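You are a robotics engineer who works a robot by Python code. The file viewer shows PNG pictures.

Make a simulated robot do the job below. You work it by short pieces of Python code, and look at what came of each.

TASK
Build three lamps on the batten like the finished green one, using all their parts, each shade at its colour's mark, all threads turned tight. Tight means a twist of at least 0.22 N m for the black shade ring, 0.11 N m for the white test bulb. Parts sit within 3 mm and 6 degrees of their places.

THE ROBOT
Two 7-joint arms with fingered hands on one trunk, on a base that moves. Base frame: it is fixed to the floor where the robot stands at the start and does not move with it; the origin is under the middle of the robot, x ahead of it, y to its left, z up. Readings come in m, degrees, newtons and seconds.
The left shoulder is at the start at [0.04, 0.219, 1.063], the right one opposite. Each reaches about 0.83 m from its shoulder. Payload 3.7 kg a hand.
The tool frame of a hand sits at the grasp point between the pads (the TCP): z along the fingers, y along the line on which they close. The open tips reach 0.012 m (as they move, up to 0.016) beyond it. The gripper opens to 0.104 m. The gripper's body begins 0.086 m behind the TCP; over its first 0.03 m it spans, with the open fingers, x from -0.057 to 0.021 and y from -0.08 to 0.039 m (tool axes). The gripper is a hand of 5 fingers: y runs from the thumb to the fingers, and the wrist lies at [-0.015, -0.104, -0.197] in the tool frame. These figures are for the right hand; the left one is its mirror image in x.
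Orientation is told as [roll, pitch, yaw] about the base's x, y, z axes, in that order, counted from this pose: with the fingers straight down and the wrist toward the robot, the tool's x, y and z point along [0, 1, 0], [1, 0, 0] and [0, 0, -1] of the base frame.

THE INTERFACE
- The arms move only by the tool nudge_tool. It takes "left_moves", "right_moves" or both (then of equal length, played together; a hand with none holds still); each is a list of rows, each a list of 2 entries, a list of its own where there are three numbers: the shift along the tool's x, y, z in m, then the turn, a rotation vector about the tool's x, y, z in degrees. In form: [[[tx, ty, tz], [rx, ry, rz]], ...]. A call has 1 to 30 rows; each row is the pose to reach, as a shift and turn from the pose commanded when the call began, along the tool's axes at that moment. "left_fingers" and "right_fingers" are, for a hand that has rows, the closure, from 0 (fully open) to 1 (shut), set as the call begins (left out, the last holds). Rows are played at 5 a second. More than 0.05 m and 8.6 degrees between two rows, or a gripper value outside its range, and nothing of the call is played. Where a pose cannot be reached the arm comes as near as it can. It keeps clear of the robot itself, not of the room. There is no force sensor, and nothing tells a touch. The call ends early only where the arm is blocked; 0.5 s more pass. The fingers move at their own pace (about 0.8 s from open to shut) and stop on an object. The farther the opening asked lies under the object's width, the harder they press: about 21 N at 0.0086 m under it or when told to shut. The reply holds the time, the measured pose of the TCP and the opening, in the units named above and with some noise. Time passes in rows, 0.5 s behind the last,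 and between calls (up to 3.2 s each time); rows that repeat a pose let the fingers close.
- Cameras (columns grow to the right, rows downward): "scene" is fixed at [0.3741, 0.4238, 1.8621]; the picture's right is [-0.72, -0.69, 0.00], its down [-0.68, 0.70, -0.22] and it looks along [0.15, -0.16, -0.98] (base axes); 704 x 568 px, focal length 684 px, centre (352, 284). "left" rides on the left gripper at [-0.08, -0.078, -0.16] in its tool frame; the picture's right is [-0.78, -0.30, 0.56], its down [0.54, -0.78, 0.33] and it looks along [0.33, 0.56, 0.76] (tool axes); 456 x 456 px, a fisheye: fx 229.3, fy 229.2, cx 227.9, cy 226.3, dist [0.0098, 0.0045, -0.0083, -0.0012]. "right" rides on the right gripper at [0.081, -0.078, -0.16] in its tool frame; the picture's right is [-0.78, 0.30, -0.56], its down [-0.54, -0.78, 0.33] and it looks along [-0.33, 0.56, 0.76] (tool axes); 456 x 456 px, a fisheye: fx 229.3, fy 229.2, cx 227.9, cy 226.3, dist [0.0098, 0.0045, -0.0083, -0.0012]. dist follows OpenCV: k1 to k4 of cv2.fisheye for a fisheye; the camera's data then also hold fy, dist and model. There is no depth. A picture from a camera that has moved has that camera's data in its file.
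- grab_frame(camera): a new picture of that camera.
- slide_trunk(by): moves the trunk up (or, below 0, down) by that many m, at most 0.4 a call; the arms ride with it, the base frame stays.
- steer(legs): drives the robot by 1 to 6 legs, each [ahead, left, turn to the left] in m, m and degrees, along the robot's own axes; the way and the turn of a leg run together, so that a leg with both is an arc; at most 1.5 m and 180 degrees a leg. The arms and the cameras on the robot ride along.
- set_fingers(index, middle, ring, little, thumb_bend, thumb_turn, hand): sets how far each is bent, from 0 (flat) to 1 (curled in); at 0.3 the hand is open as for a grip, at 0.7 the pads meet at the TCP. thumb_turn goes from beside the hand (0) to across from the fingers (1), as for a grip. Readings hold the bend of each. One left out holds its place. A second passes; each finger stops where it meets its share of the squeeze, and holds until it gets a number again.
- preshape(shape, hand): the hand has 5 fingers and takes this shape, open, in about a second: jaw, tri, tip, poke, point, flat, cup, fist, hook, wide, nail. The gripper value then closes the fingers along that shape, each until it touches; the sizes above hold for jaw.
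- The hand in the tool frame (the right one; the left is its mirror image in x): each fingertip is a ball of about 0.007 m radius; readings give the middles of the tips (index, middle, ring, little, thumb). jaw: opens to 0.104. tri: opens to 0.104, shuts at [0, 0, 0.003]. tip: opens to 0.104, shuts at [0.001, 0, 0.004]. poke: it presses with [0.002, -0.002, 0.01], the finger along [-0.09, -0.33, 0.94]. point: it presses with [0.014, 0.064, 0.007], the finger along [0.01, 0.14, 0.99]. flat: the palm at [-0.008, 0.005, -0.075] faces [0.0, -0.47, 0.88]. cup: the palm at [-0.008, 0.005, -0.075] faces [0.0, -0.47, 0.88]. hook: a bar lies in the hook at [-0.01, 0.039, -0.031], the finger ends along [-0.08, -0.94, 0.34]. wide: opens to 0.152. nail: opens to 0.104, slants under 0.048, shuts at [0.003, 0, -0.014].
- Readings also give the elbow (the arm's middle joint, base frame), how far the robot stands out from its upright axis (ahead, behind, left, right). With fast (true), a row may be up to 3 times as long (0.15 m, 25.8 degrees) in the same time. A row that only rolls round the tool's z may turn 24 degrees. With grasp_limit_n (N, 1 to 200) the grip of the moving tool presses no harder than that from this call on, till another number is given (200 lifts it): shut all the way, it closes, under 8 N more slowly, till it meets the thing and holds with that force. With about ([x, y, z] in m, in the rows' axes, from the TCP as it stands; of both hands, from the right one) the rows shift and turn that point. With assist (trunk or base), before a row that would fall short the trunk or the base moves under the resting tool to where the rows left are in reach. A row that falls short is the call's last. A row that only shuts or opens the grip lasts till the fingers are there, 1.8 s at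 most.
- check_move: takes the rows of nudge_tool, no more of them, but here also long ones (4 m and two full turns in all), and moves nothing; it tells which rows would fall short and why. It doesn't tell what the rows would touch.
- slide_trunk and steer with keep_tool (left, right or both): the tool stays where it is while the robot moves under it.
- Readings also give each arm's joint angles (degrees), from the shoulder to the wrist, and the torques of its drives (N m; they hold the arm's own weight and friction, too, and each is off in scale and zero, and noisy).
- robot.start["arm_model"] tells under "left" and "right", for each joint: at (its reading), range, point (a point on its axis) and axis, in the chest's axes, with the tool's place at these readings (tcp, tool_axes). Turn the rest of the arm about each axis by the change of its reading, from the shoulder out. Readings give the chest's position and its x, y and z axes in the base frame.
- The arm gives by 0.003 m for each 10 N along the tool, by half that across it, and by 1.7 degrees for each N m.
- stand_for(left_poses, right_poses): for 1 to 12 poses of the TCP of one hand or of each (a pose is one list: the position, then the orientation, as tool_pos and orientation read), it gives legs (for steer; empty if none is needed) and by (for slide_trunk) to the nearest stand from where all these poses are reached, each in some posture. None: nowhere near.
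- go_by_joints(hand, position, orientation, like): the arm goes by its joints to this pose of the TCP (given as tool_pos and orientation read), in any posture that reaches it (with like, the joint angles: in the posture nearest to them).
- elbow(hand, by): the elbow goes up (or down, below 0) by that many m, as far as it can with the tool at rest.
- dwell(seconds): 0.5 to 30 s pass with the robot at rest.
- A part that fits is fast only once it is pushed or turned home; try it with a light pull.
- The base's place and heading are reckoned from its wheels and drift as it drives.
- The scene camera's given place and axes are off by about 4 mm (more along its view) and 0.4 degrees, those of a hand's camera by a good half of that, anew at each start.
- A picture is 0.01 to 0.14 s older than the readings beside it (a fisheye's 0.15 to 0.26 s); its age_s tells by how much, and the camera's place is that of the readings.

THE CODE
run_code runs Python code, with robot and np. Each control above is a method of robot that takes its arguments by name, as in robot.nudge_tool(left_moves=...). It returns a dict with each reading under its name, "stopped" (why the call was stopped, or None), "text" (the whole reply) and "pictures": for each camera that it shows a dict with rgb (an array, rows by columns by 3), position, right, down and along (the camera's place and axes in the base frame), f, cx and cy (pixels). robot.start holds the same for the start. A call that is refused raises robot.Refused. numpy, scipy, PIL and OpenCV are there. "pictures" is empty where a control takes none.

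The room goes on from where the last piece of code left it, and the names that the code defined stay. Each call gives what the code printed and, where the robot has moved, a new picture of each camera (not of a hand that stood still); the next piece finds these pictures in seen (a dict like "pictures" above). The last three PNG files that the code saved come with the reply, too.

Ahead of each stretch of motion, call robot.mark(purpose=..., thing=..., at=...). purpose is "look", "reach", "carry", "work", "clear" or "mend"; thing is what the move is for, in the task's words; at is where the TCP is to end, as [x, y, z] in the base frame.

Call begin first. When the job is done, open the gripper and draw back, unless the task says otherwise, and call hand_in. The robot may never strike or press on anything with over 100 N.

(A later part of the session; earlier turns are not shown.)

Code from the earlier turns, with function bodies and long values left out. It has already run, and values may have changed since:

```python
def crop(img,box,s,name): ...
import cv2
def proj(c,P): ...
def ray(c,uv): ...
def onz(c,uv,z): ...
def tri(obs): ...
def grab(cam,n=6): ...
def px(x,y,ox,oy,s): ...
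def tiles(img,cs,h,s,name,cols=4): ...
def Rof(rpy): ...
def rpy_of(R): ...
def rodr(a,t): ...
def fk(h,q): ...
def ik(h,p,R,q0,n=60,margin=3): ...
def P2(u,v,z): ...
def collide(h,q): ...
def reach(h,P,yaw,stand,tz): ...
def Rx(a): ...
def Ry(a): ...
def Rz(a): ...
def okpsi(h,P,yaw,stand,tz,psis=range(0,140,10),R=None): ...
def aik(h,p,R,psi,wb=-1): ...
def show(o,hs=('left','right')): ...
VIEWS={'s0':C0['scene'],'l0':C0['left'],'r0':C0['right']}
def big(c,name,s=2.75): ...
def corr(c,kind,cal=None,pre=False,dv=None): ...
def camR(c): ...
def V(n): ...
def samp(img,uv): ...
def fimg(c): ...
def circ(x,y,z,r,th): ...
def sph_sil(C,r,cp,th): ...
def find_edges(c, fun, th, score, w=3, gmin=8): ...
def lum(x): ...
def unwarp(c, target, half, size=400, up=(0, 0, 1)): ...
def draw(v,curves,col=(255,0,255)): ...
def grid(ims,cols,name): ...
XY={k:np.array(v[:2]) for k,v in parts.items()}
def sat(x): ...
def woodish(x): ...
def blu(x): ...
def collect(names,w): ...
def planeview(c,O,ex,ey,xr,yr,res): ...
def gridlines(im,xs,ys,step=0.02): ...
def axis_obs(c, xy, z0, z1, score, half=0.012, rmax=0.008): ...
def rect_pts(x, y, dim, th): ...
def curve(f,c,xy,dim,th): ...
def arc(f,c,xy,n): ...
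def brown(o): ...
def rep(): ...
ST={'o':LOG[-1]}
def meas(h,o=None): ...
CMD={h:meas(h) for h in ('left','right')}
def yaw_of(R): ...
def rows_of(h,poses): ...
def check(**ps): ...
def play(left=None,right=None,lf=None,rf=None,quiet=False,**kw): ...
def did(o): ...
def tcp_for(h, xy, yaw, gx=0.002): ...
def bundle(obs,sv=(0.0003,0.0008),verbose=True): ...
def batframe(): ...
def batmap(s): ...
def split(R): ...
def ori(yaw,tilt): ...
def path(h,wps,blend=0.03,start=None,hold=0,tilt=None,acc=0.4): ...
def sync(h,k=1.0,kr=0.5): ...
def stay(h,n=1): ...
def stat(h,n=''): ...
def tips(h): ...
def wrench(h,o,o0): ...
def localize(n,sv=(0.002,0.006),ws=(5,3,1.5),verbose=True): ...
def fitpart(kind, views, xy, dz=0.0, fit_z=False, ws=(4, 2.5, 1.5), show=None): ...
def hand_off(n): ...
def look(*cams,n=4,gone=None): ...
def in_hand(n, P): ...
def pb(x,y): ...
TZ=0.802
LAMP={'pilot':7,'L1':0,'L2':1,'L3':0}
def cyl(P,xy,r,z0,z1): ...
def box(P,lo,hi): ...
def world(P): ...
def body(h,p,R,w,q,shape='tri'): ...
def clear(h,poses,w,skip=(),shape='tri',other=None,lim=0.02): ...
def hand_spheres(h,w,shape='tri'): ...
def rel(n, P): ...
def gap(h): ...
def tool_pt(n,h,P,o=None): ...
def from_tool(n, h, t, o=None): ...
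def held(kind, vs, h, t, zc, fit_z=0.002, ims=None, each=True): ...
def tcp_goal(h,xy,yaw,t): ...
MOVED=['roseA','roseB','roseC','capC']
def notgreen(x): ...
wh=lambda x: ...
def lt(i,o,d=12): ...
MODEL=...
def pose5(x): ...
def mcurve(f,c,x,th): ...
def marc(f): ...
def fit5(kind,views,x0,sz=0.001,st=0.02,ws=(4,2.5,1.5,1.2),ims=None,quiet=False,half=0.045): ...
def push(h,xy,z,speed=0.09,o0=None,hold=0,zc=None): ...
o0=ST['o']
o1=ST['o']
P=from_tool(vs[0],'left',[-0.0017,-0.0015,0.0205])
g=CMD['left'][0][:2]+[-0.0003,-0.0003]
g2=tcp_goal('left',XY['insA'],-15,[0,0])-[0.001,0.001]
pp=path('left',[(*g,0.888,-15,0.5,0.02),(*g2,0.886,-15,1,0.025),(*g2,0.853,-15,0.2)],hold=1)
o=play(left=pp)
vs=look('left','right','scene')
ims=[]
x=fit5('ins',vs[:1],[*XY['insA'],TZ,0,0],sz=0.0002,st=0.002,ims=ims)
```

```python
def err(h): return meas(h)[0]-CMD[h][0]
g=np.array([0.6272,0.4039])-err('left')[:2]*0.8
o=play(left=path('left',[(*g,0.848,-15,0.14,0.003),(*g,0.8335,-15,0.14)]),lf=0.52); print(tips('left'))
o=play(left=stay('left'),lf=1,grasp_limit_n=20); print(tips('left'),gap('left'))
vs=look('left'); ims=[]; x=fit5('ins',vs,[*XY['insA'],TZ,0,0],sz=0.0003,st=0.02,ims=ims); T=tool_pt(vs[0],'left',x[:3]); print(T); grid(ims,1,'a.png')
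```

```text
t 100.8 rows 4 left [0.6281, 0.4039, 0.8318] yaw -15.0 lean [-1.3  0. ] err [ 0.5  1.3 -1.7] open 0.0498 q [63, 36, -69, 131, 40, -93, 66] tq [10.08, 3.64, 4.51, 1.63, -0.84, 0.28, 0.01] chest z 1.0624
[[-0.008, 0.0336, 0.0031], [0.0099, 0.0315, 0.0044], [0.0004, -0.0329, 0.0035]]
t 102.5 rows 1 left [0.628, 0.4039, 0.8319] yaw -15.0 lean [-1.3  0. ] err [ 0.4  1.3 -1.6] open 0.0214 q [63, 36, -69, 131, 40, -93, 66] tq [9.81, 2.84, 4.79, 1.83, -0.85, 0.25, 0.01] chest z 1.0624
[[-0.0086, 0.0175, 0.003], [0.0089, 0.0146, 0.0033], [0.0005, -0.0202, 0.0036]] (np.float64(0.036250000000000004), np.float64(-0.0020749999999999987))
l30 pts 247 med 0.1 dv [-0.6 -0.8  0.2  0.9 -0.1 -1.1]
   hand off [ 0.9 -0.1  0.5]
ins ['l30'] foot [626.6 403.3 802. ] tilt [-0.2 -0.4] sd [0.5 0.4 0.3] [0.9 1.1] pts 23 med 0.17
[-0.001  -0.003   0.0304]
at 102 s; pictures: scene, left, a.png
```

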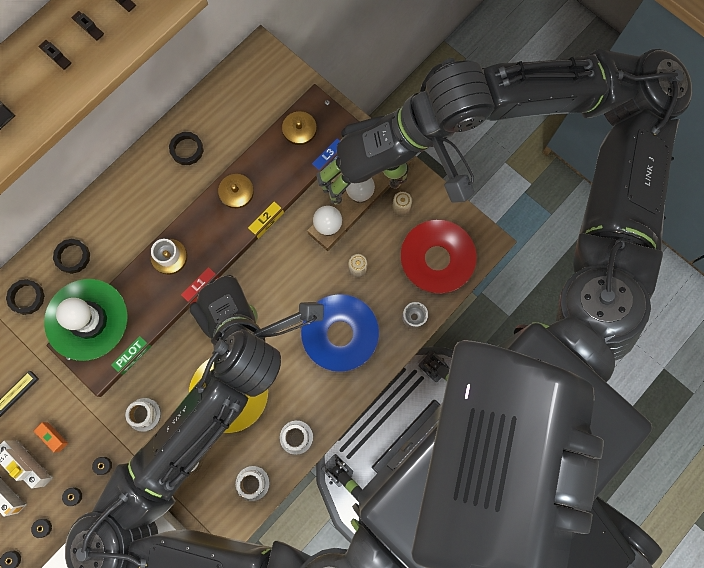

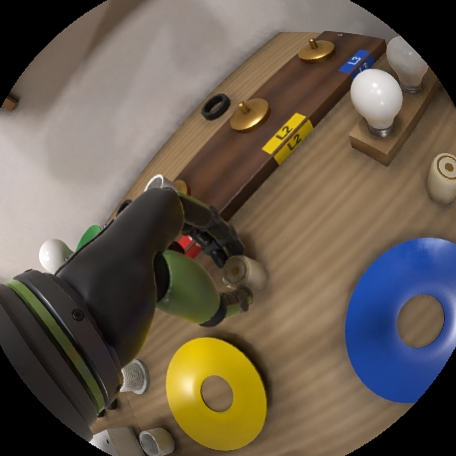

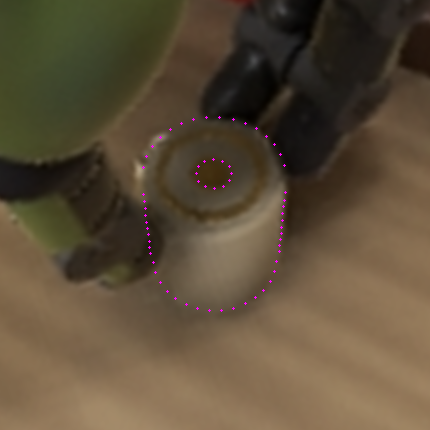

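```python
MOVED.append('insA')
okc=lambda i,o:notgreen(i)&notgreen(o)&(lum(i)>35)&(lum(o)>35)
MODEL['ins']=[('c',0.033,0.0143,'far',wh,lambda i,o:(wh(i)>wh(o)+10)&notgreen(o)),('side',0.004,0.030,0.0143,wh,lambda i,o:(wh(i)>wh(o)+10)&notgreen(o)),('c',0.0015,0.0140,'near',wh,lambda i,o:(wh(i)>wh(o)+10)&notgreen(o)),('c',0.033,0.0035,'all',lambda x:-x[...,2],okc),('c',0.033,0.0116,'all',lambda x:-x[...,2],okc),('c',0.033,0.0094,'all',lambda x:x[...,2],okc)]
robot.mark(purpose='carry',thing='cream insert',at=[0.774,0.424,0.868])
p0=CMD['left'][0]; g=tcp_goal('left',XY['L1']-[0.0005,0.0003],-15,[-0.001,-0.0023])-[0.001,0.0012]
pp=path('left',[(p0[0],p0[1],0.90,-15,0.6,0.04),(*g,0.909,-15,0.9,0.008),(*g,0.895,-15,0.12)],acc=0.35); clear('left',pp,0.025)
o=play(left=pp); o=did(robot.dwell(seconds=0.5)); stat('left'); print(gap('left'))
vs=look('left','right','scene'); ims=[]
P=from_tool(vs[0],'left',T); print(P)
x=fit5('ins',vs[:2],[*P,0,0],ims=ims); fit5('ins',vs[:1],[*P,0,0],st=0.01,sz=0.0003); y=fit5('cap',vs[:2],[*XY['L1'],0.833,0,0],st=0.005,sz=0.0005,ims=ims); print('stud',XY['L1'])
grid(ims,2,'a.png')
```

```text
left 10 rows; near: {} ik 0.0 q [73, 32, -62, 100, 51, -83, 44]
t 105.0 rows 10 left [0.7739, 0.4241, 0.8942] yaw -14.9 lean [-1.3 -0. ] err [ 1.   1.6 -0.8] open 0.0187 q [74, 32, -63, 100, 51, -83, 45] tq [12.95, 2.08, 5.25, 1.79, -0.66, 0.52, 0.06] chest z 1.0599
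t 105.5 rows  left [0.7737, 0.424, 0.8942] yaw -15.0 lean [-1.3  0. ] err [ 0.8  1.5 -0.8] open 0.0198 q [74, 32, -63, 100, 51, -83, 45] tq [13.15, 2.55, 5.37, 1.57, -0.58, 0.52, 0.0] chest z 1.0599
(np.float64(0.03585), np.float64(-0.0024750000000000015))
l31 pts 98 med 0.18 dv [-1.  -0.2  0.  -1.8  0.4 -0.6]
   hand off [0.6 0.6 0.6]
r31 pts 476 med 0.14 dv [ 0.5 -2.   1.6 -0.6  2.1 -0.6]
   hand off [ 1.4  2.2 -0.2]
[0.7715 0.4244 0.8642]
ins ['l31', 'r31'] foot [770.9 423.6 863.5] tilt [0.2 1.1] sd [0.4 0.4 0.5] [0.6 0.6] pts 116 med 0.28
ins ['l31'] foot [770.7 423.3 864.1] tilt [0.1 0.3] sd [0.3 0.3 0.3] [0.5 0.5] pts 86 med 0.32
cap ['l31', 'r31'] foot [773.1 425.  833. ] tilt [-0. -0.] sd [0.4 0.3 0.4] [0.3 0.3] pts 64 med 0.27
stud [0.7722 0.4246]
at 105 s; pictures: scene, left, a.png
```

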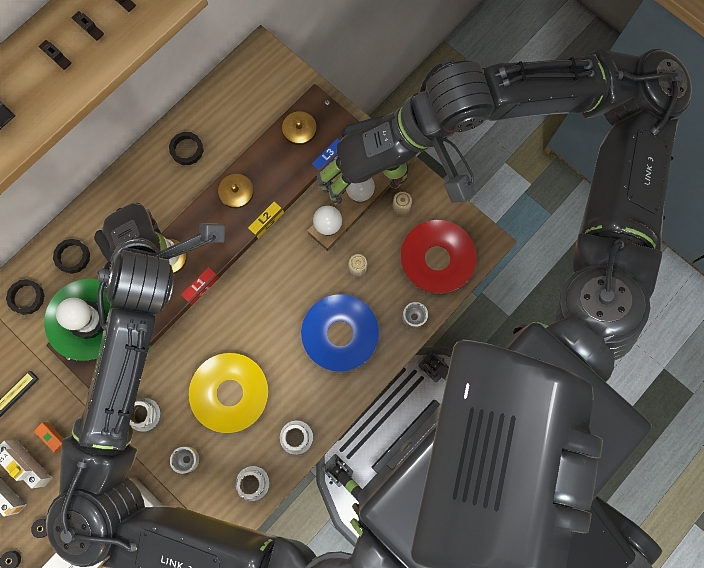

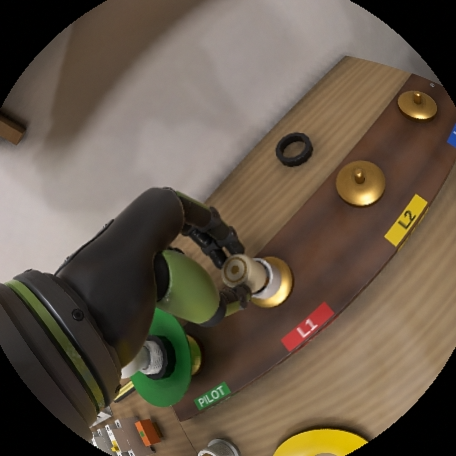

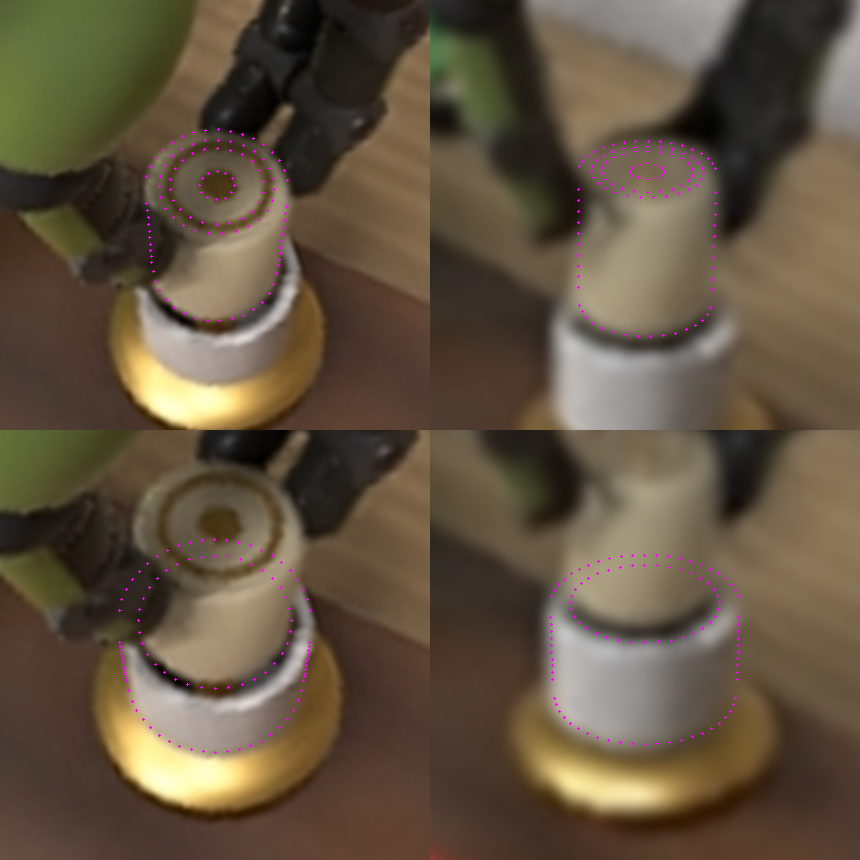

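```python
o0=ST['o']; g=CMD['left'][0][:2]+[0.0008,0.0007]
e,F=push('left',g,0.882,o0=o0,zc=0.8935)
if e<0.0015: e,F=push('left',g,0.8685,o0=o0,hold=1)
vs=look('left','right'); ims=[]
P=from_tool(vs[0],'left',T); print(P); x=fit5('ins',vs[:2],[*P,0,0],sz=0.003,ims=ims)
grid(ims,2,'a.png')
```

```text
t 106.7 at [0.7735, 0.4234, 0.8867] err [-0.2  0.2  4.7] lean [-1.7  0. ] F [-0.9  1.8  4.6] gap [ 0.0365 -0.0022] tipz [0.0048 0.0033 0.003 ]
l32 pts 100 med 0.18 dv [-2.9 -1.3 -2.3  2.6 -1.  -1.6]
   hand off [0.7 0.7 3.8]
r32 pts 490 med 0.13 dv [ 0.3 -1.9  1.2 -0.1  2.5 -0.2]
   hand off [ 0.9  2.  -0. ]
[0.7724 0.4234 0.8602]
ins ['l32', 'r32'] foot [772.4 424.4 857.1] tilt [1.4 0.2] sd [0.6 0.4 0.6] [0.7 0.8] pts 108 med 0.26
at 107 s; pictures: scene, left, a.png
```

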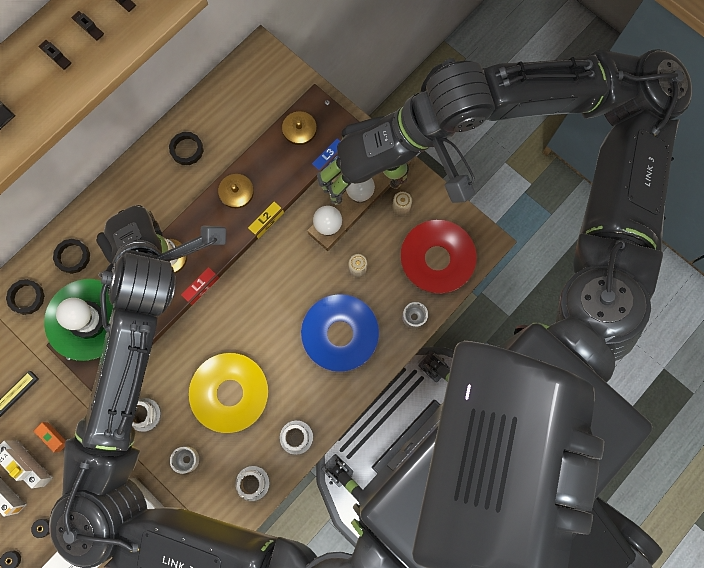

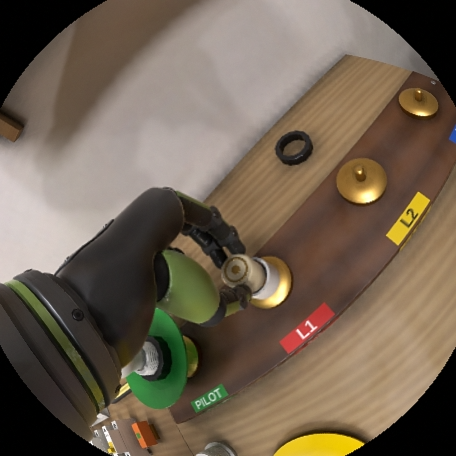

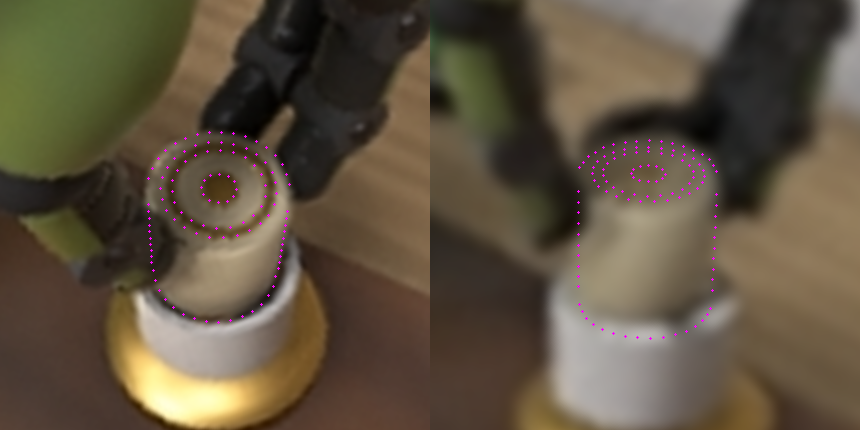

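```python
o=did(robot.dwell(seconds=0.5)); stat('left'); print(wrench('left',o,o0))
vs=look('left','right','scene',n=6); ims=[]
P=from_tool(vs[0],'left',T); print(P); x=fit5('ins',vs[:2],[*P,0,0],sz=0.003)
for n in vs:
    c=V(n); v=unwarp(c,np.r_[XY['L1'],0.86],0.035,440); ims.append(v['rgb'])
for n in vs:
    c=V(n); v=unwarp(c,np.r_[XY['L1'],0.86],0.035,440); xx=np.r_[XY['L1'],0.8325,0,0]; ims.append(draw(v,[mcurve(f,c,xx,marc(f)) for f in MODEL['cap']]))
grid(ims,3,'a.png')
```

```text
t 107.2 rows  left [0.7738, 0.4253, 0.8819] yaw -14.8 lean [-1.3 -0. ] err [ 0.1  2.1 -0.1] open 0.0184 q [73, 32, -63, 100, 50, -82, 45] tq [12.82, 2.54, 5.44, 1.53, -0.55, 0.55, -0.05] chest z 1.06
(array([-0.1735, -0.2365,  0.4525]), array([0.0743, 0.0049, 0.1035]), array([[ 0.2603,  0.9652,  0.0254],
       [ 0.9655, -0.2603, -0.0055],
       [ 0.0013,  0.026 , -0.9997]]))
l33 pts 102 med 0.18 dv [-0.9 -1.3  1.7 -1.9  1.4  0.1]
   hand off [ 2.3 -0.  -0.3]
r33 pts 462 med 0.14 dv [ 0.9 -2.   2.4 -0.8  0.9 -0.5]
   hand off [ 2.2  2.3 -0.6]
[0.7731 0.425  0.8509]
ins ['l33', 'r33'] foot [772.5 423.8 850.1] tilt [-0.8  1.2] sd [0.6 0.5 0.6] [0.8 0.8] pts 106 med 0.21
at 107 s; pictures: scene, a.png
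```

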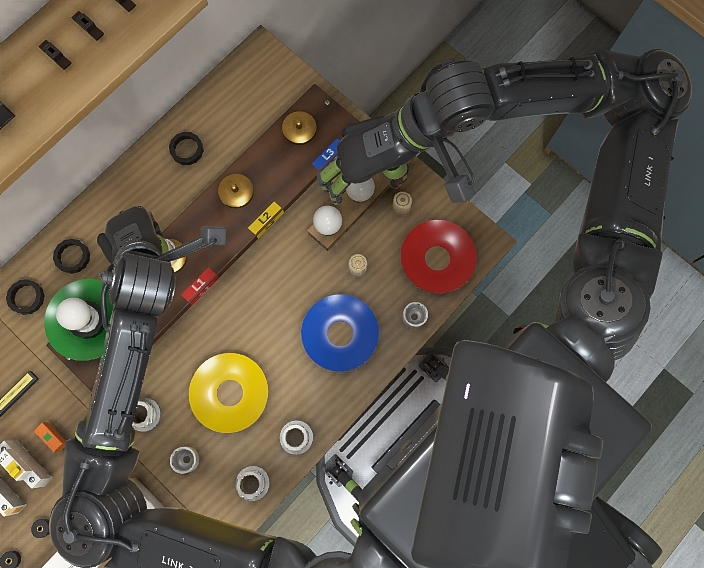

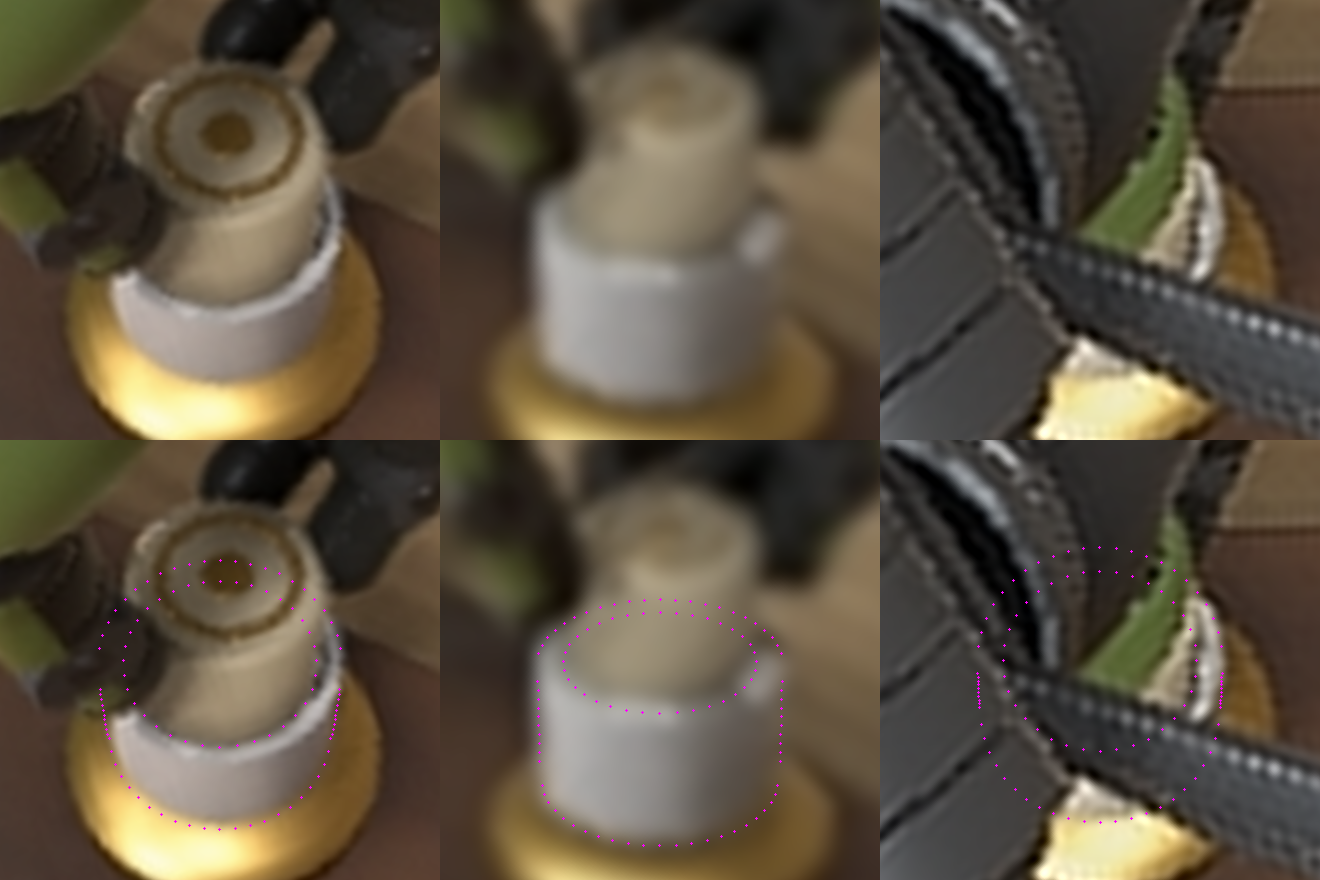

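```python
e,F=push('left',g,0.8690,o0=o0,hold=2,speed=0.08)
vs=look('left','right',n=4); ims=[]
P=from_tool(vs[0],'left',T); print(P)
MODEL['instop']=[MODEL['ins'][i] for i in (0,3,4,5)]
x=fit5('instop',vs[:2],[*P,0,0],sz=0.003,st=0.005)
for n in vs:
    c=V(n); v=unwarp(c,np.r_[XY['L1'],0.86],0.035,440); ims.append(draw(v,[mcurve(f,c,x,marc(f)) for f in MODEL['instop']]))
grid(ims,2,'a.png')
```

```text
t 108.7 at [0.7743, 0.4243, 0.87] err [0.6 1.1 1. ] lean [-1.5 -0. ] F [-0.2 -0.2  2.5] gap [ 0.0366 -0.0023] tipz [0.0042 0.0027 0.0028]
l34 pts 97 med 0.21 dv [-0.6 -0.3  0.2 -2.3  0.8 -1.3]
   hand off [0.6 0.2 0.3]
r34 pts 503 med 0.14 dv [ 0.5 -1.9  1.6 -0.4  2.  -0.4]
   hand off [ 1.4  2.1 -0.2]
[0.772  0.4243 0.8396]
instop ['l34', 'r34'] foot [773.3 425.1 838. ] tilt [-0.   0.1] sd [0.6 0.3 0.8] [0.3 0.3] pts 89 med 0.3
at 109 s; pictures: scene, left, a.png
```

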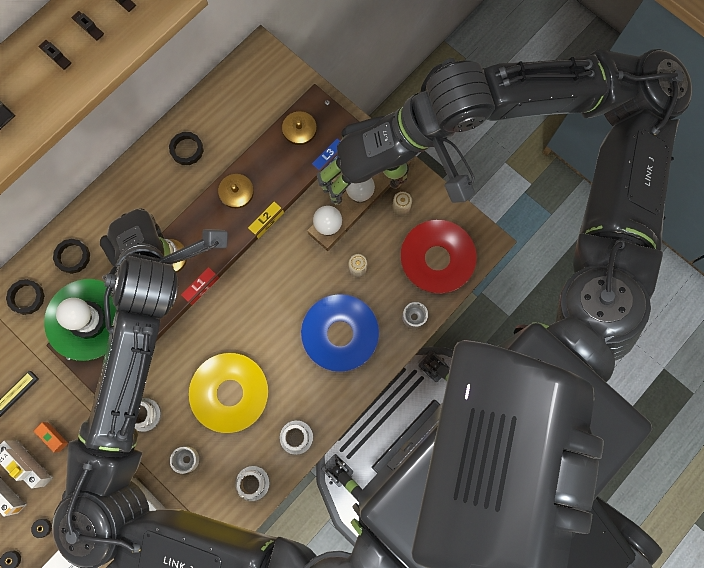

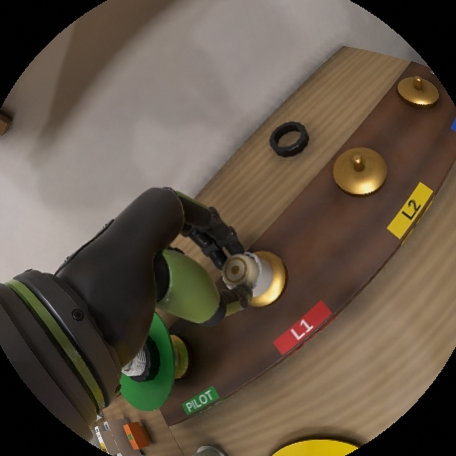

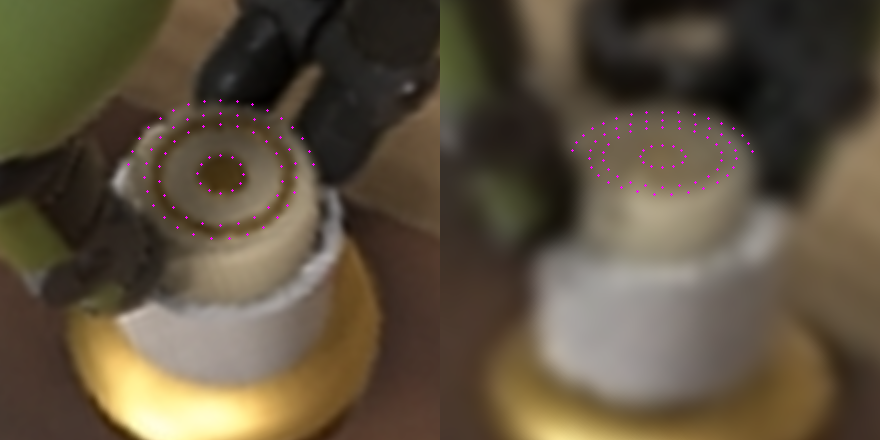

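```python
robot.mark(purpose='work',thing='cream insert',at=[0.774,0.424,0.868])
def topz(h,vs,kind,T):
    P=from_tool(vs[0],h,T); x=fit5(kind,vs[:2],[*P,0,0],sz=0.003,st=0.005); print('   rigid guess',(P*1000).round(1)); return x
e,F=push('left',g,0.8615,o0=o0,hold=2,speed=0.07)
vs=look('left','right',n=4); x=topz('left',vs,'instop',T)
e,F=push('left',g,0.8735,o0=o0,hold=1,speed=0.12)
o=did(robot.dwell(seconds=0.5)); stat('left'); print(wrench('left',o,o0)[0])
vs=look('left','right',n=4); x=topz('left',vs,'instop',T); ims=[]
for n in vs:
    c=V(n); v=unwarp(c,np.r_[XY['L1'],0.86],0.035,440); ims.append(draw(v,[mcurve(f,c,x,marc(f)) for f in MODEL['instop']]))
grid(ims,2,'a.png')
```

```text
t 110.1 at [0.7744, 0.4245, 0.8694] err [0.7 1.3 7.9] lean [-2.1 -0.2] F [-2.9  2.   8.2] gap [ 0.0362 -0.0025] tipz [0.0043 0.0027 0.0028]
l35 pts 98 med 0.19 dv [-0.3 -0.4 -0.3 -2.5 -0.  -0.6]
   hand off [ 0.2 -0.2  0.5]
r35 pts 497 med 0.13 dv [ 1.  -0.6  1.2 -0.3 -0.9 -0.5]
   hand off [ 1.5  0.7 -0.1]
instop ['l35', 'r35'] foot [773.2 424.6 838.1] tilt [-0.   0.1] sd [0.6 0.3 0.8] [0.3 0.3] pts 85 med 0.28
   rigid guess [772.1 424.1 839.4]
  t 111.3 at [0.7739, 0.4247, 0.8742] err [0.2 1.5 0.7] lean [-1.3  0. ] F [-0.6 -0.1 -0.6] gap [ 0.0366 -0.0029] tipz [0.0047 0.0032 0.0025]
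t 111.8 rows  left [0.774, 0.4248, 0.8744] yaw -14.9 lean [-1.3 -0. ] err [0.3 1.6 0.9] open 0.0194 q [72, 32, -64, 100, 49, -81, 45] tq [12.91, 2.89, 5.29, 1.76, -0.62, 0.54, -0.01] chest z 1.0607
[ 1.4512 -1.1282  0.7167]
l36 pts 100 med 0.22 dv [-0.7 -0.3  1.  -2.1 -0.3 -0.1]
   hand off [ 1.2  0.4 -0.2]
r36 pts 489 med 0.14 dv [ 0.1 -1.3  1.2  0.4  0.6  0.6]
   hand off [ 0.8  1.5 -0.3]
instop ['l36', 'r36'] foot [772.3 424.2 841.5] tilt [-0.   0.1] sd [0.5 0.3 0.6] [0.3 0.3] pts 90 med 0.25
   rigid guess [772.4 425.2 843.7]
at 112 s; pictures: scene, a.png
```

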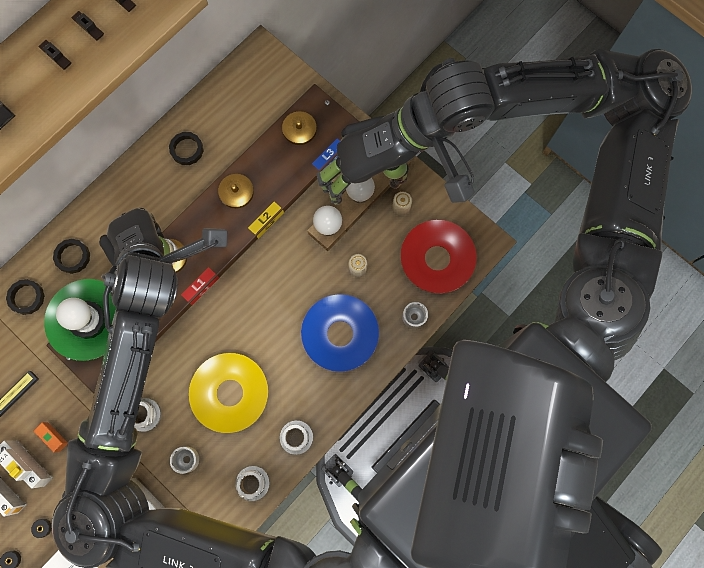

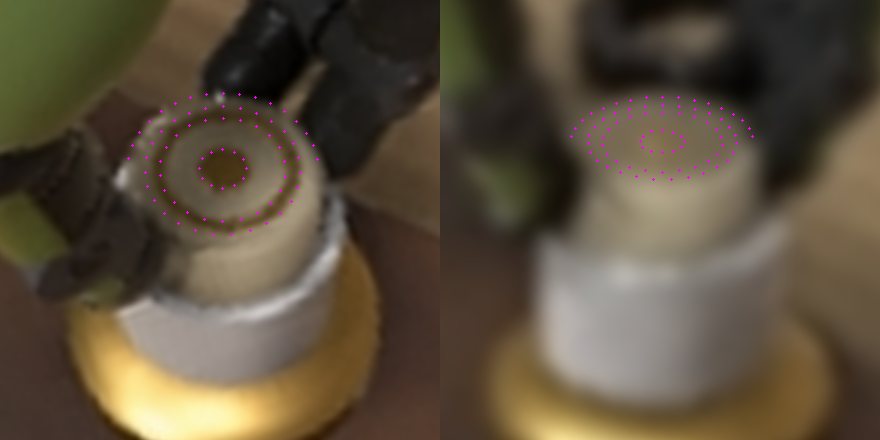

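```python
o=play(left=[(np.r_[g,0.8715],CMD['left'][1]),(np.r_[g,0.8693],CMD['left'][1])],quiet=True)
o=play(left=stay('left'),lf=0.6); print(tips('left'))
o=play(left=path('left',[(*g,0.888,-15,0.2)],hold=1)); print(tips('left'))
vs=look('left','right','scene',n=6); ims=[]
x=fit5('instop',vs[:2],[*XY['L1'],0.838,0,0],sz=0.003,st=0.005)
MODEL['caplow']=[MODEL['cap'][2],MODEL['cap'][3],('c',0.0272,0.0154,'near',lambda x:-wh(x)+0.5*(x[...,0]-x[...,2]),lambda i,o:notgreen(i)&notgreen(o))]
y=fit5('caplow',vs[:2],[*XY['L1'],0.833,0,0],sz=0.003,st=0.005)
for n in vs:
    c=V(n); v=unwarp(c,np.r_[XY['L1'],0.855],0.04,440); ims.append(draw(v,[mcurve(f,c,x,marc(f)) for f in MODEL['instop']]+[mcurve(f,c,y,marc(f)) for f in MODEL['caplow']]))
for n in ('r7','r9','r12'):
    c=V(n); v=unwarp(c,np.r_[XY['pilot'],0.855],0.04,440); yy=np.r_[XY['pilot'],y[2],0,0]; ims.append(draw(v,[mcurve(f,c,yy,marc(f)) for f in MODEL['caplow']]))
grid(ims,3,'a.png')
```

```text
t 113.6 rows 1 left [0.7733, 0.4239, 0.8696] yaw -15.0 lean [-1.3 -0.1] err [-0.4  0.7  0.3] open 0.0417 q [71, 32, -64, 100, 49, -81, 45] tq [13.21, 2.18, 5.29, 1.56, -0.51, 0.47, -0.06] chest z 1.0607
[[-0.0096, 0.0279, 0.0043], [0.0087, 0.0288, 0.0044], [0.0002, -0.0293, 0.0031]]
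t 114.6 rows 4 left [0.7734, 0.4239, 0.8874] yaw -14.9 lean [-1.3 -0.1] err [-0.3  0.7 -0.6] open 0.0411 q [73, 31, -63, 100, 50, -83, 45] tq [13.07, 1.81, 5.22, 1.52, -0.59, 0.41, 0.02] chest z 1.0608
[[-0.0096, 0.0279, 0.0043], [0.0088, 0.0271, 0.0036], [0.0002, -0.0293, 0.0031]]
l37 pts 100 med 0.19 dv [-0.3 -0.1  3.8 -1.4  0.9  1.5]
   hand off [ 2.6  0.8 -2.7]
r37 pts 516 med 0.15 dv [ 0.1 -1.3  1.1  0.3  0.5  0.5]
   hand off [ 0.8  1.5 -0.3]
instop ['l37', 'r37'] foot [772.2 424.4 839.4] tilt [-0.   0.1] sd [0.4 0.3 0.6] [0.3 0.3] pts 93 med 0.25
caplow ['l37', 'r37'] foot [770.6 423.7 835.1] tilt [-0. -0.] sd [0.4 0.4 0.6] [0.3 0.3] pts 62 med 0.17
at 115 s; pictures: scene, left, a.png
```

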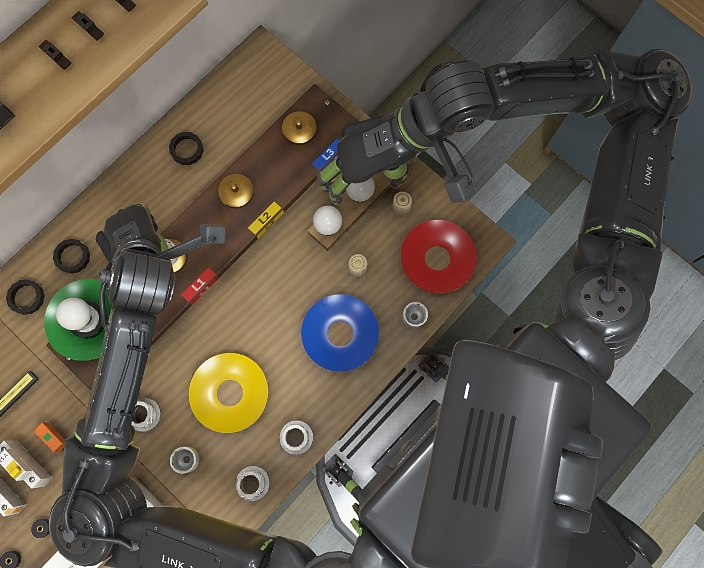

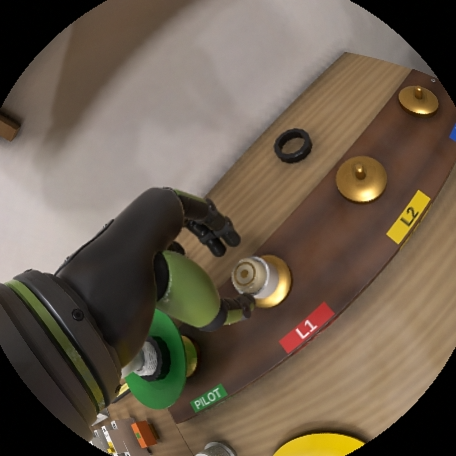

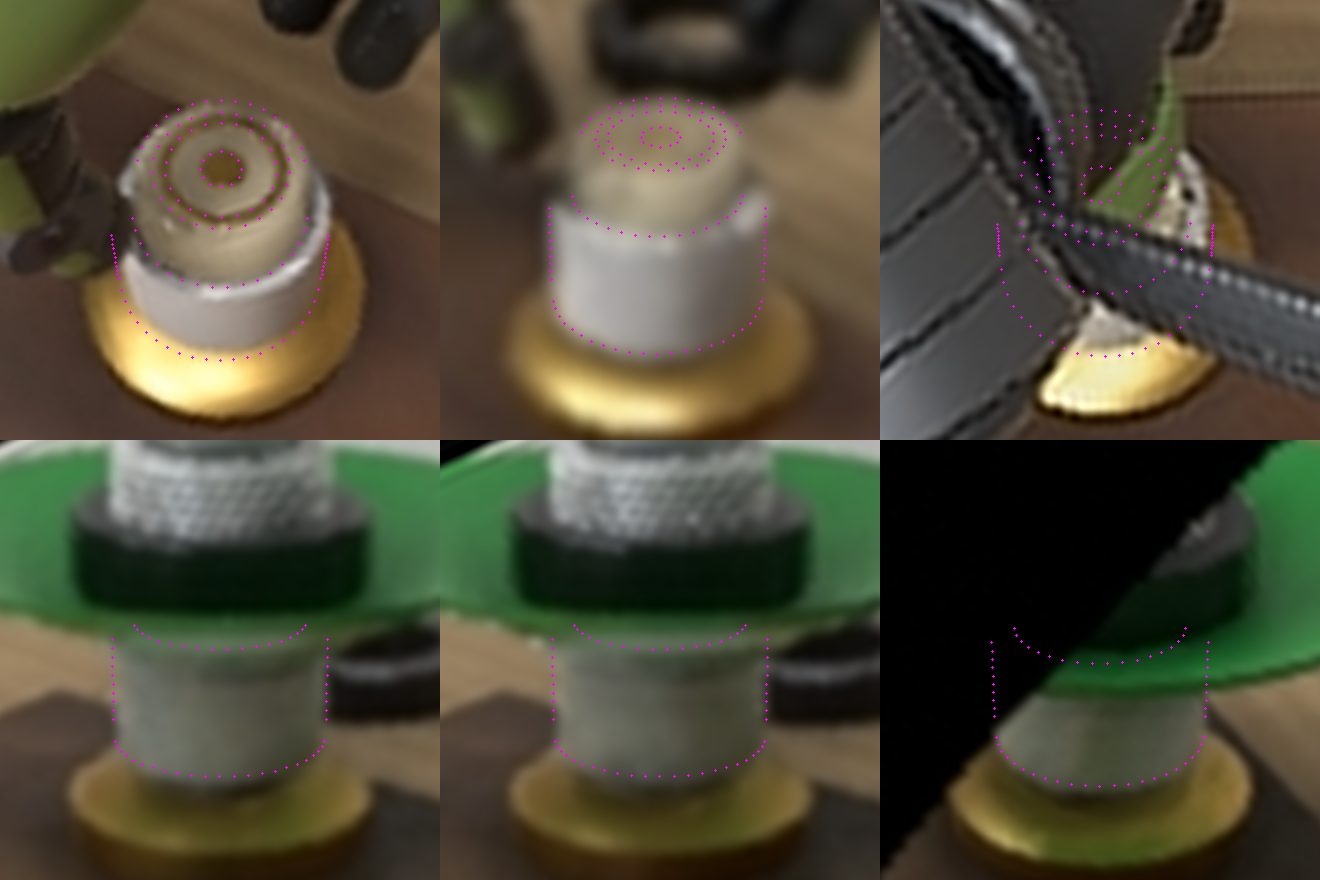

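```python
o0=ST['o']
g=XY['L1']-np.array([0.001,0.0012])-(Rof([0,0,-15])@[0,0.001,0])[:2]
o=play(left=path('left',[(*g,0.8875,-15,0.1)])+[],lf=0.93,quiet=True)
o=did(robot.dwell(seconds=0.5)); stat('left'); print(tips('left')); o0=o
e,F=push('left',g,0.865,o0=o0,hold=2,speed=0.12); stat('left')
vs=look('left','right',n=6); ims=[]
for n in vs:
    c=V(n); v=unwarp(c,np.r_[XY['L1'],0.855],0.04,440); ims.append(draw(v,[mcurve(f,c,x,marc(f)) for f in MODEL['instop']]+[mcurve(f,c,y,marc(f)) for f in MODEL['caplow']]))
grid(ims,2,'a.png')
```

```text
t 115.8 rows  left [0.7704, 0.4248, 0.8872] yaw -14.9 lean [-1.3 -0.1] err [ 0.1  1.1 -0.3] open 0.0101 q [73, 32, -63, 101, 50, -83, 45] tq [12.91, 2.13, 5.2, 1.68, -0.56, 0.48, 0.02] chest z 1.0607
[[-0.008, 0.0105, 0.0035], [0.0077, 0.0084, 0.0032], [0.0004, -0.0098, 0.0022]]
  t 117.7 at [0.7718, 0.4245, 0.882] err [ 1.5  0.8 17. ] lean [-2.9 -0.3] F [-0.4  1.8 14.9] gap [ 0.0216 -0.0012] tipz [0.0032 0.0032 0.0033]
t 117.7 rows  left [0.7718, 0.4245, 0.882] yaw -14.7 lean [-2.9 -0.3] err [ 1.5  0.8 17. ] open 0.0076 q [71, 32, -63, 101, 48, -81, 45] tq [2.79, 1.49, -1.17, -0.21, 2.08, -1.85, -0.29] chest z 1.0607
l38 pts 98 med 0.2 dv [-0.7 -1.1 -0.3 -2.1  1.6 -1.6]
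   hand off [ 0.8 -0.3  1. ]
r38 pts 482 med 0.14 dv [-0.2 -2.2  1.3  0.4  1.  -0.4]
   hand off [ 0.7  2.4 -0.3]
at 118 s; pictures: scene, left, a.png
```

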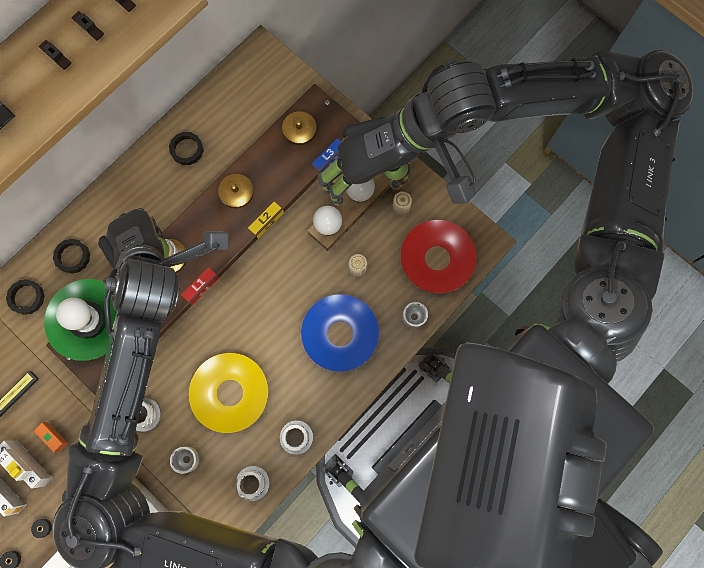

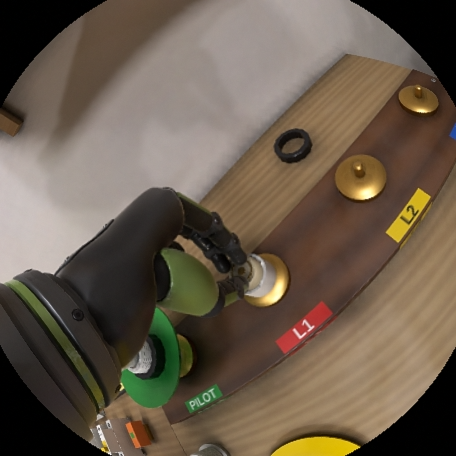

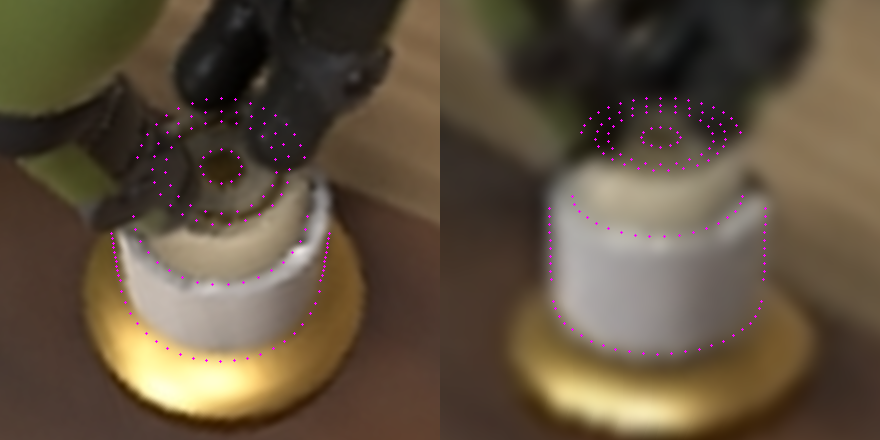

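```python
e,F=push('left',g,0.855,o0=o0,hold=2,speed=0.12); stat('left')
o=play(left=path('left',[(*g,0.888,-15,0.3)]),quiet=True)
g=XY['L1']-np.array([0.0005,0.0012])+(Rof([0,0,-15])@[0.0005,0.0015,0])[:2]
o=play(left=stay('left'),lf=0.6,quiet=True)
o=play(left=path('left',[(*g,0.884,-15,0.15,0.003),(*g,0.8705,-15,0.15)]),quiet=True)
o=play(left=stay('left'),lf=1,grasp_limit_n=20); print(gap('left')); o0=o
vs=look('left','right',n=4); x=fit5('instop',vs[:2],[*XY['L1'],0.839,0,0],sz=0.003,st=0.005)
e,F=push('left',g,0.8745,o0=o0,hold=1,speed=0.08)
o=did(robot.dwell(seconds=0.5)); stat('left'); print(wrench('left',o,o0)[0])
vs=look('left','right',n=4); x=fit5('instop',vs[:2],[*XY['L1'],0.841,0,0],sz=0.003,st=0.005); ims=[]
for n in vs:
    c=V(n); v=unwarp(c,np.r_[XY['L1'],0.855],0.04,440); ims.append(draw(v,[mcurve(f,c,x,marc(f)) for f in MODEL['instop']]+[mcurve(f,c,y,marc(f)) for f in MODEL['caplow']]))
grid(ims,2,'a.png')
```

```text
t 119.2 at [0.7728, 0.4241, 0.8798] err [ 2.5  0.4 24.8] lean [-3.6 -0.4] F [ 0.2 -1.  26.1] gap [ 0.022  -0.0016] tipz [0.0027 0.0032 0.0028]
t 119.2 rows  left [0.7728, 0.4241, 0.8798] yaw -14.9 lean [-3.6 -0.4] err [ 2.5  0.4 24.8] open 0.0093 q [71, 32, -63, 101, 48, -80, 45] tq [-3.05, 2.83, -4.62, -1.62, 2.88, -2.62, -0.32] chest z 1.0595
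t 124.5 rows 1 left [0.7739, 0.4242, 0.8711] yaw -14.9 lean [-1.4 -0. ] err [0.6 0.7 0.6] open 0.0192 q [71, 32, -64, 100, 49, -81, 45] tq [12.08, 1.64, 4.83, 2.6, -0.05, 0.76, 0.05] chest z 1.0581
(np.float64(0.037), np.float64(-0.0006999999999999992))
l39 pts 97 med 0.17 dv [-0.8 -0.8  0.9 -2.   1.3  1.1]
   hand off [1.5 0.2 0. ]
r39 pts 521 med 0.14 dv [ 0.6 -0.6  1.3  0.6 -0.4  0.3]
   hand off [ 1.2  0.8 -0.4]
instop ['l39', 'r39'] foot [773.  424.9 837.5] tilt [-0.1  0.1] sd [0.5 0.3 0.7] [0.3 0.3] pts 90 med 0.3
  t 125.3 at [0.7738, 0.4243, 0.8715] err [ 0.5  0.8 -3. ] lean [-1.3 -0. ] F [ 0.2  1.  -4.2] gap [ 0.0368 -0.0008] tipz [0.0046 0.0044 0.0031]
t 125.8 rows  left [0.7738, 0.4243, 0.8715] yaw -14.7 lean [-1.3  0. ] err [ 0.5  0.8 -3. ] open 0.0181 q [71, 32, -64, 101, 49, -81, 46] tq [14.27, 0.76, 6.25, 3.01, -0.11, 1.03, 0.06] chest z 1.0594
[-1.2826  1.857  -4.8527]
l40 pts 95 med 0.21 dv [-0.8 -0.6  0.9 -1.8  1.6  1.4]
   hand off [1.3 0.3 0. ]
r40 pts 480 med 0.13 dv [ 0.4 -0.8  1.3  0.5 -0.1  0.2]
   hand off [ 1.1  1.1 -0.4]
instop ['l40', 'r40'] foot [773.6 425.2 836.8] tilt [-0.   0.1] sd [0.5 0.3 0.7] [0.3 0.3] pts 83 med 0.27
at 126 s; pictures: scene, left, a.png
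```

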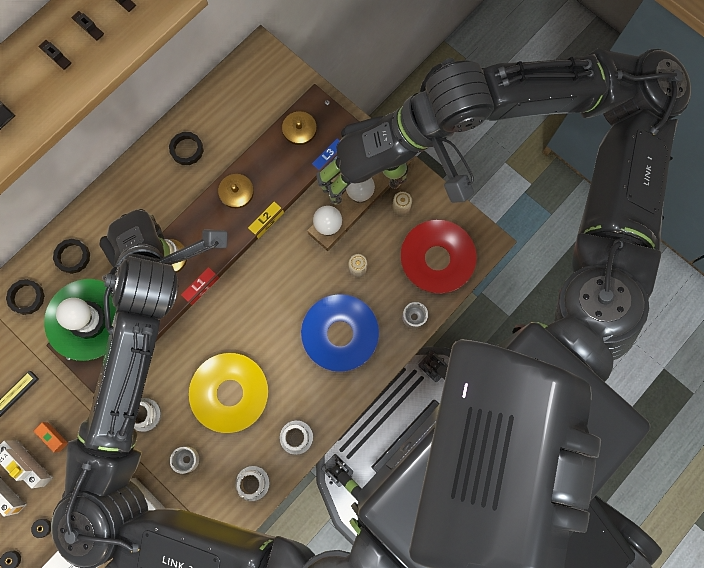

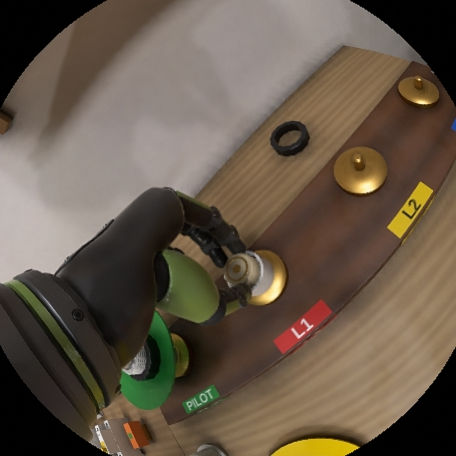

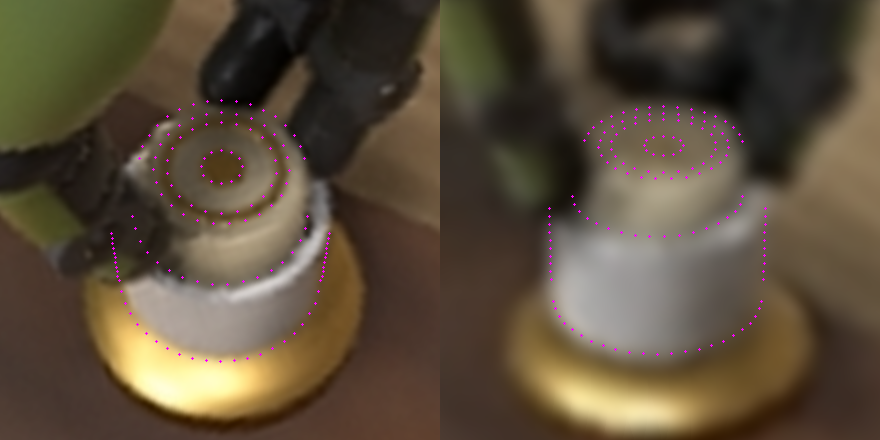

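```python
def vprofile(n,xy,r,zs,side=np.linspace(-0.006,0.006,7)):
    # colours down the near side of an upright cylinder of radius r
    c=V(n); d=np.r_[xy-c['position'][:2],0]; d/=np.linalg.norm(d); s=np.array([d[1],-d[0],0])
    P=np.r_[xy,0]-d*r+side[None,:,None]*s+np.asarray(zs)[:,None,None]*[0,0,1]
    return samp(fimg(VIEWS[n]),proj(c,P)).mean(1)
zs=np.arange(0.812,0.885,0.0002)
W=np.zeros((len(zs)*2,0,3),np.uint8)
def strip(n,k,r=0.0195):
    c=V(n); xy=XY[k]; d=np.r_[xy-c['position'][:2],0]; d/=np.linalg.norm(d); s=np.array([d[1],-d[0],0])
    im,xs,ys=planeview(c,np.r_[xy,0]-d*r,s,[0,0,-1],(-0.012,0.012),(-0.89,-0.80),0.00011)
    for z in np.arange(0.81,0.89,0.01):
        i=int((0.89-z)/0.00011); im[i,::6]=(0,255,255); cv2.putText(im,'%d'%round(z*1000),(2,i-2),0,0.4,(0,255,255),1)
    cv2.putText(im,n+k,(60,14),0,0.5,(255,255,0),1); return im
grid([strip(n,'L1') for n in ('r33','r37','r38','r40')]+[strip('r9','pilot'),strip('r12','pilot')],6,'a.png')
grid([strip(n,k,0.0275) for n,k in (('r21','L1'),('r37','L1'),('r40','L1'),('r17','L2'),('r16','L2'),('r12','pilot'))],6,'b.png')
```

```text
at 126 s; pictures: a.png, b.png
```

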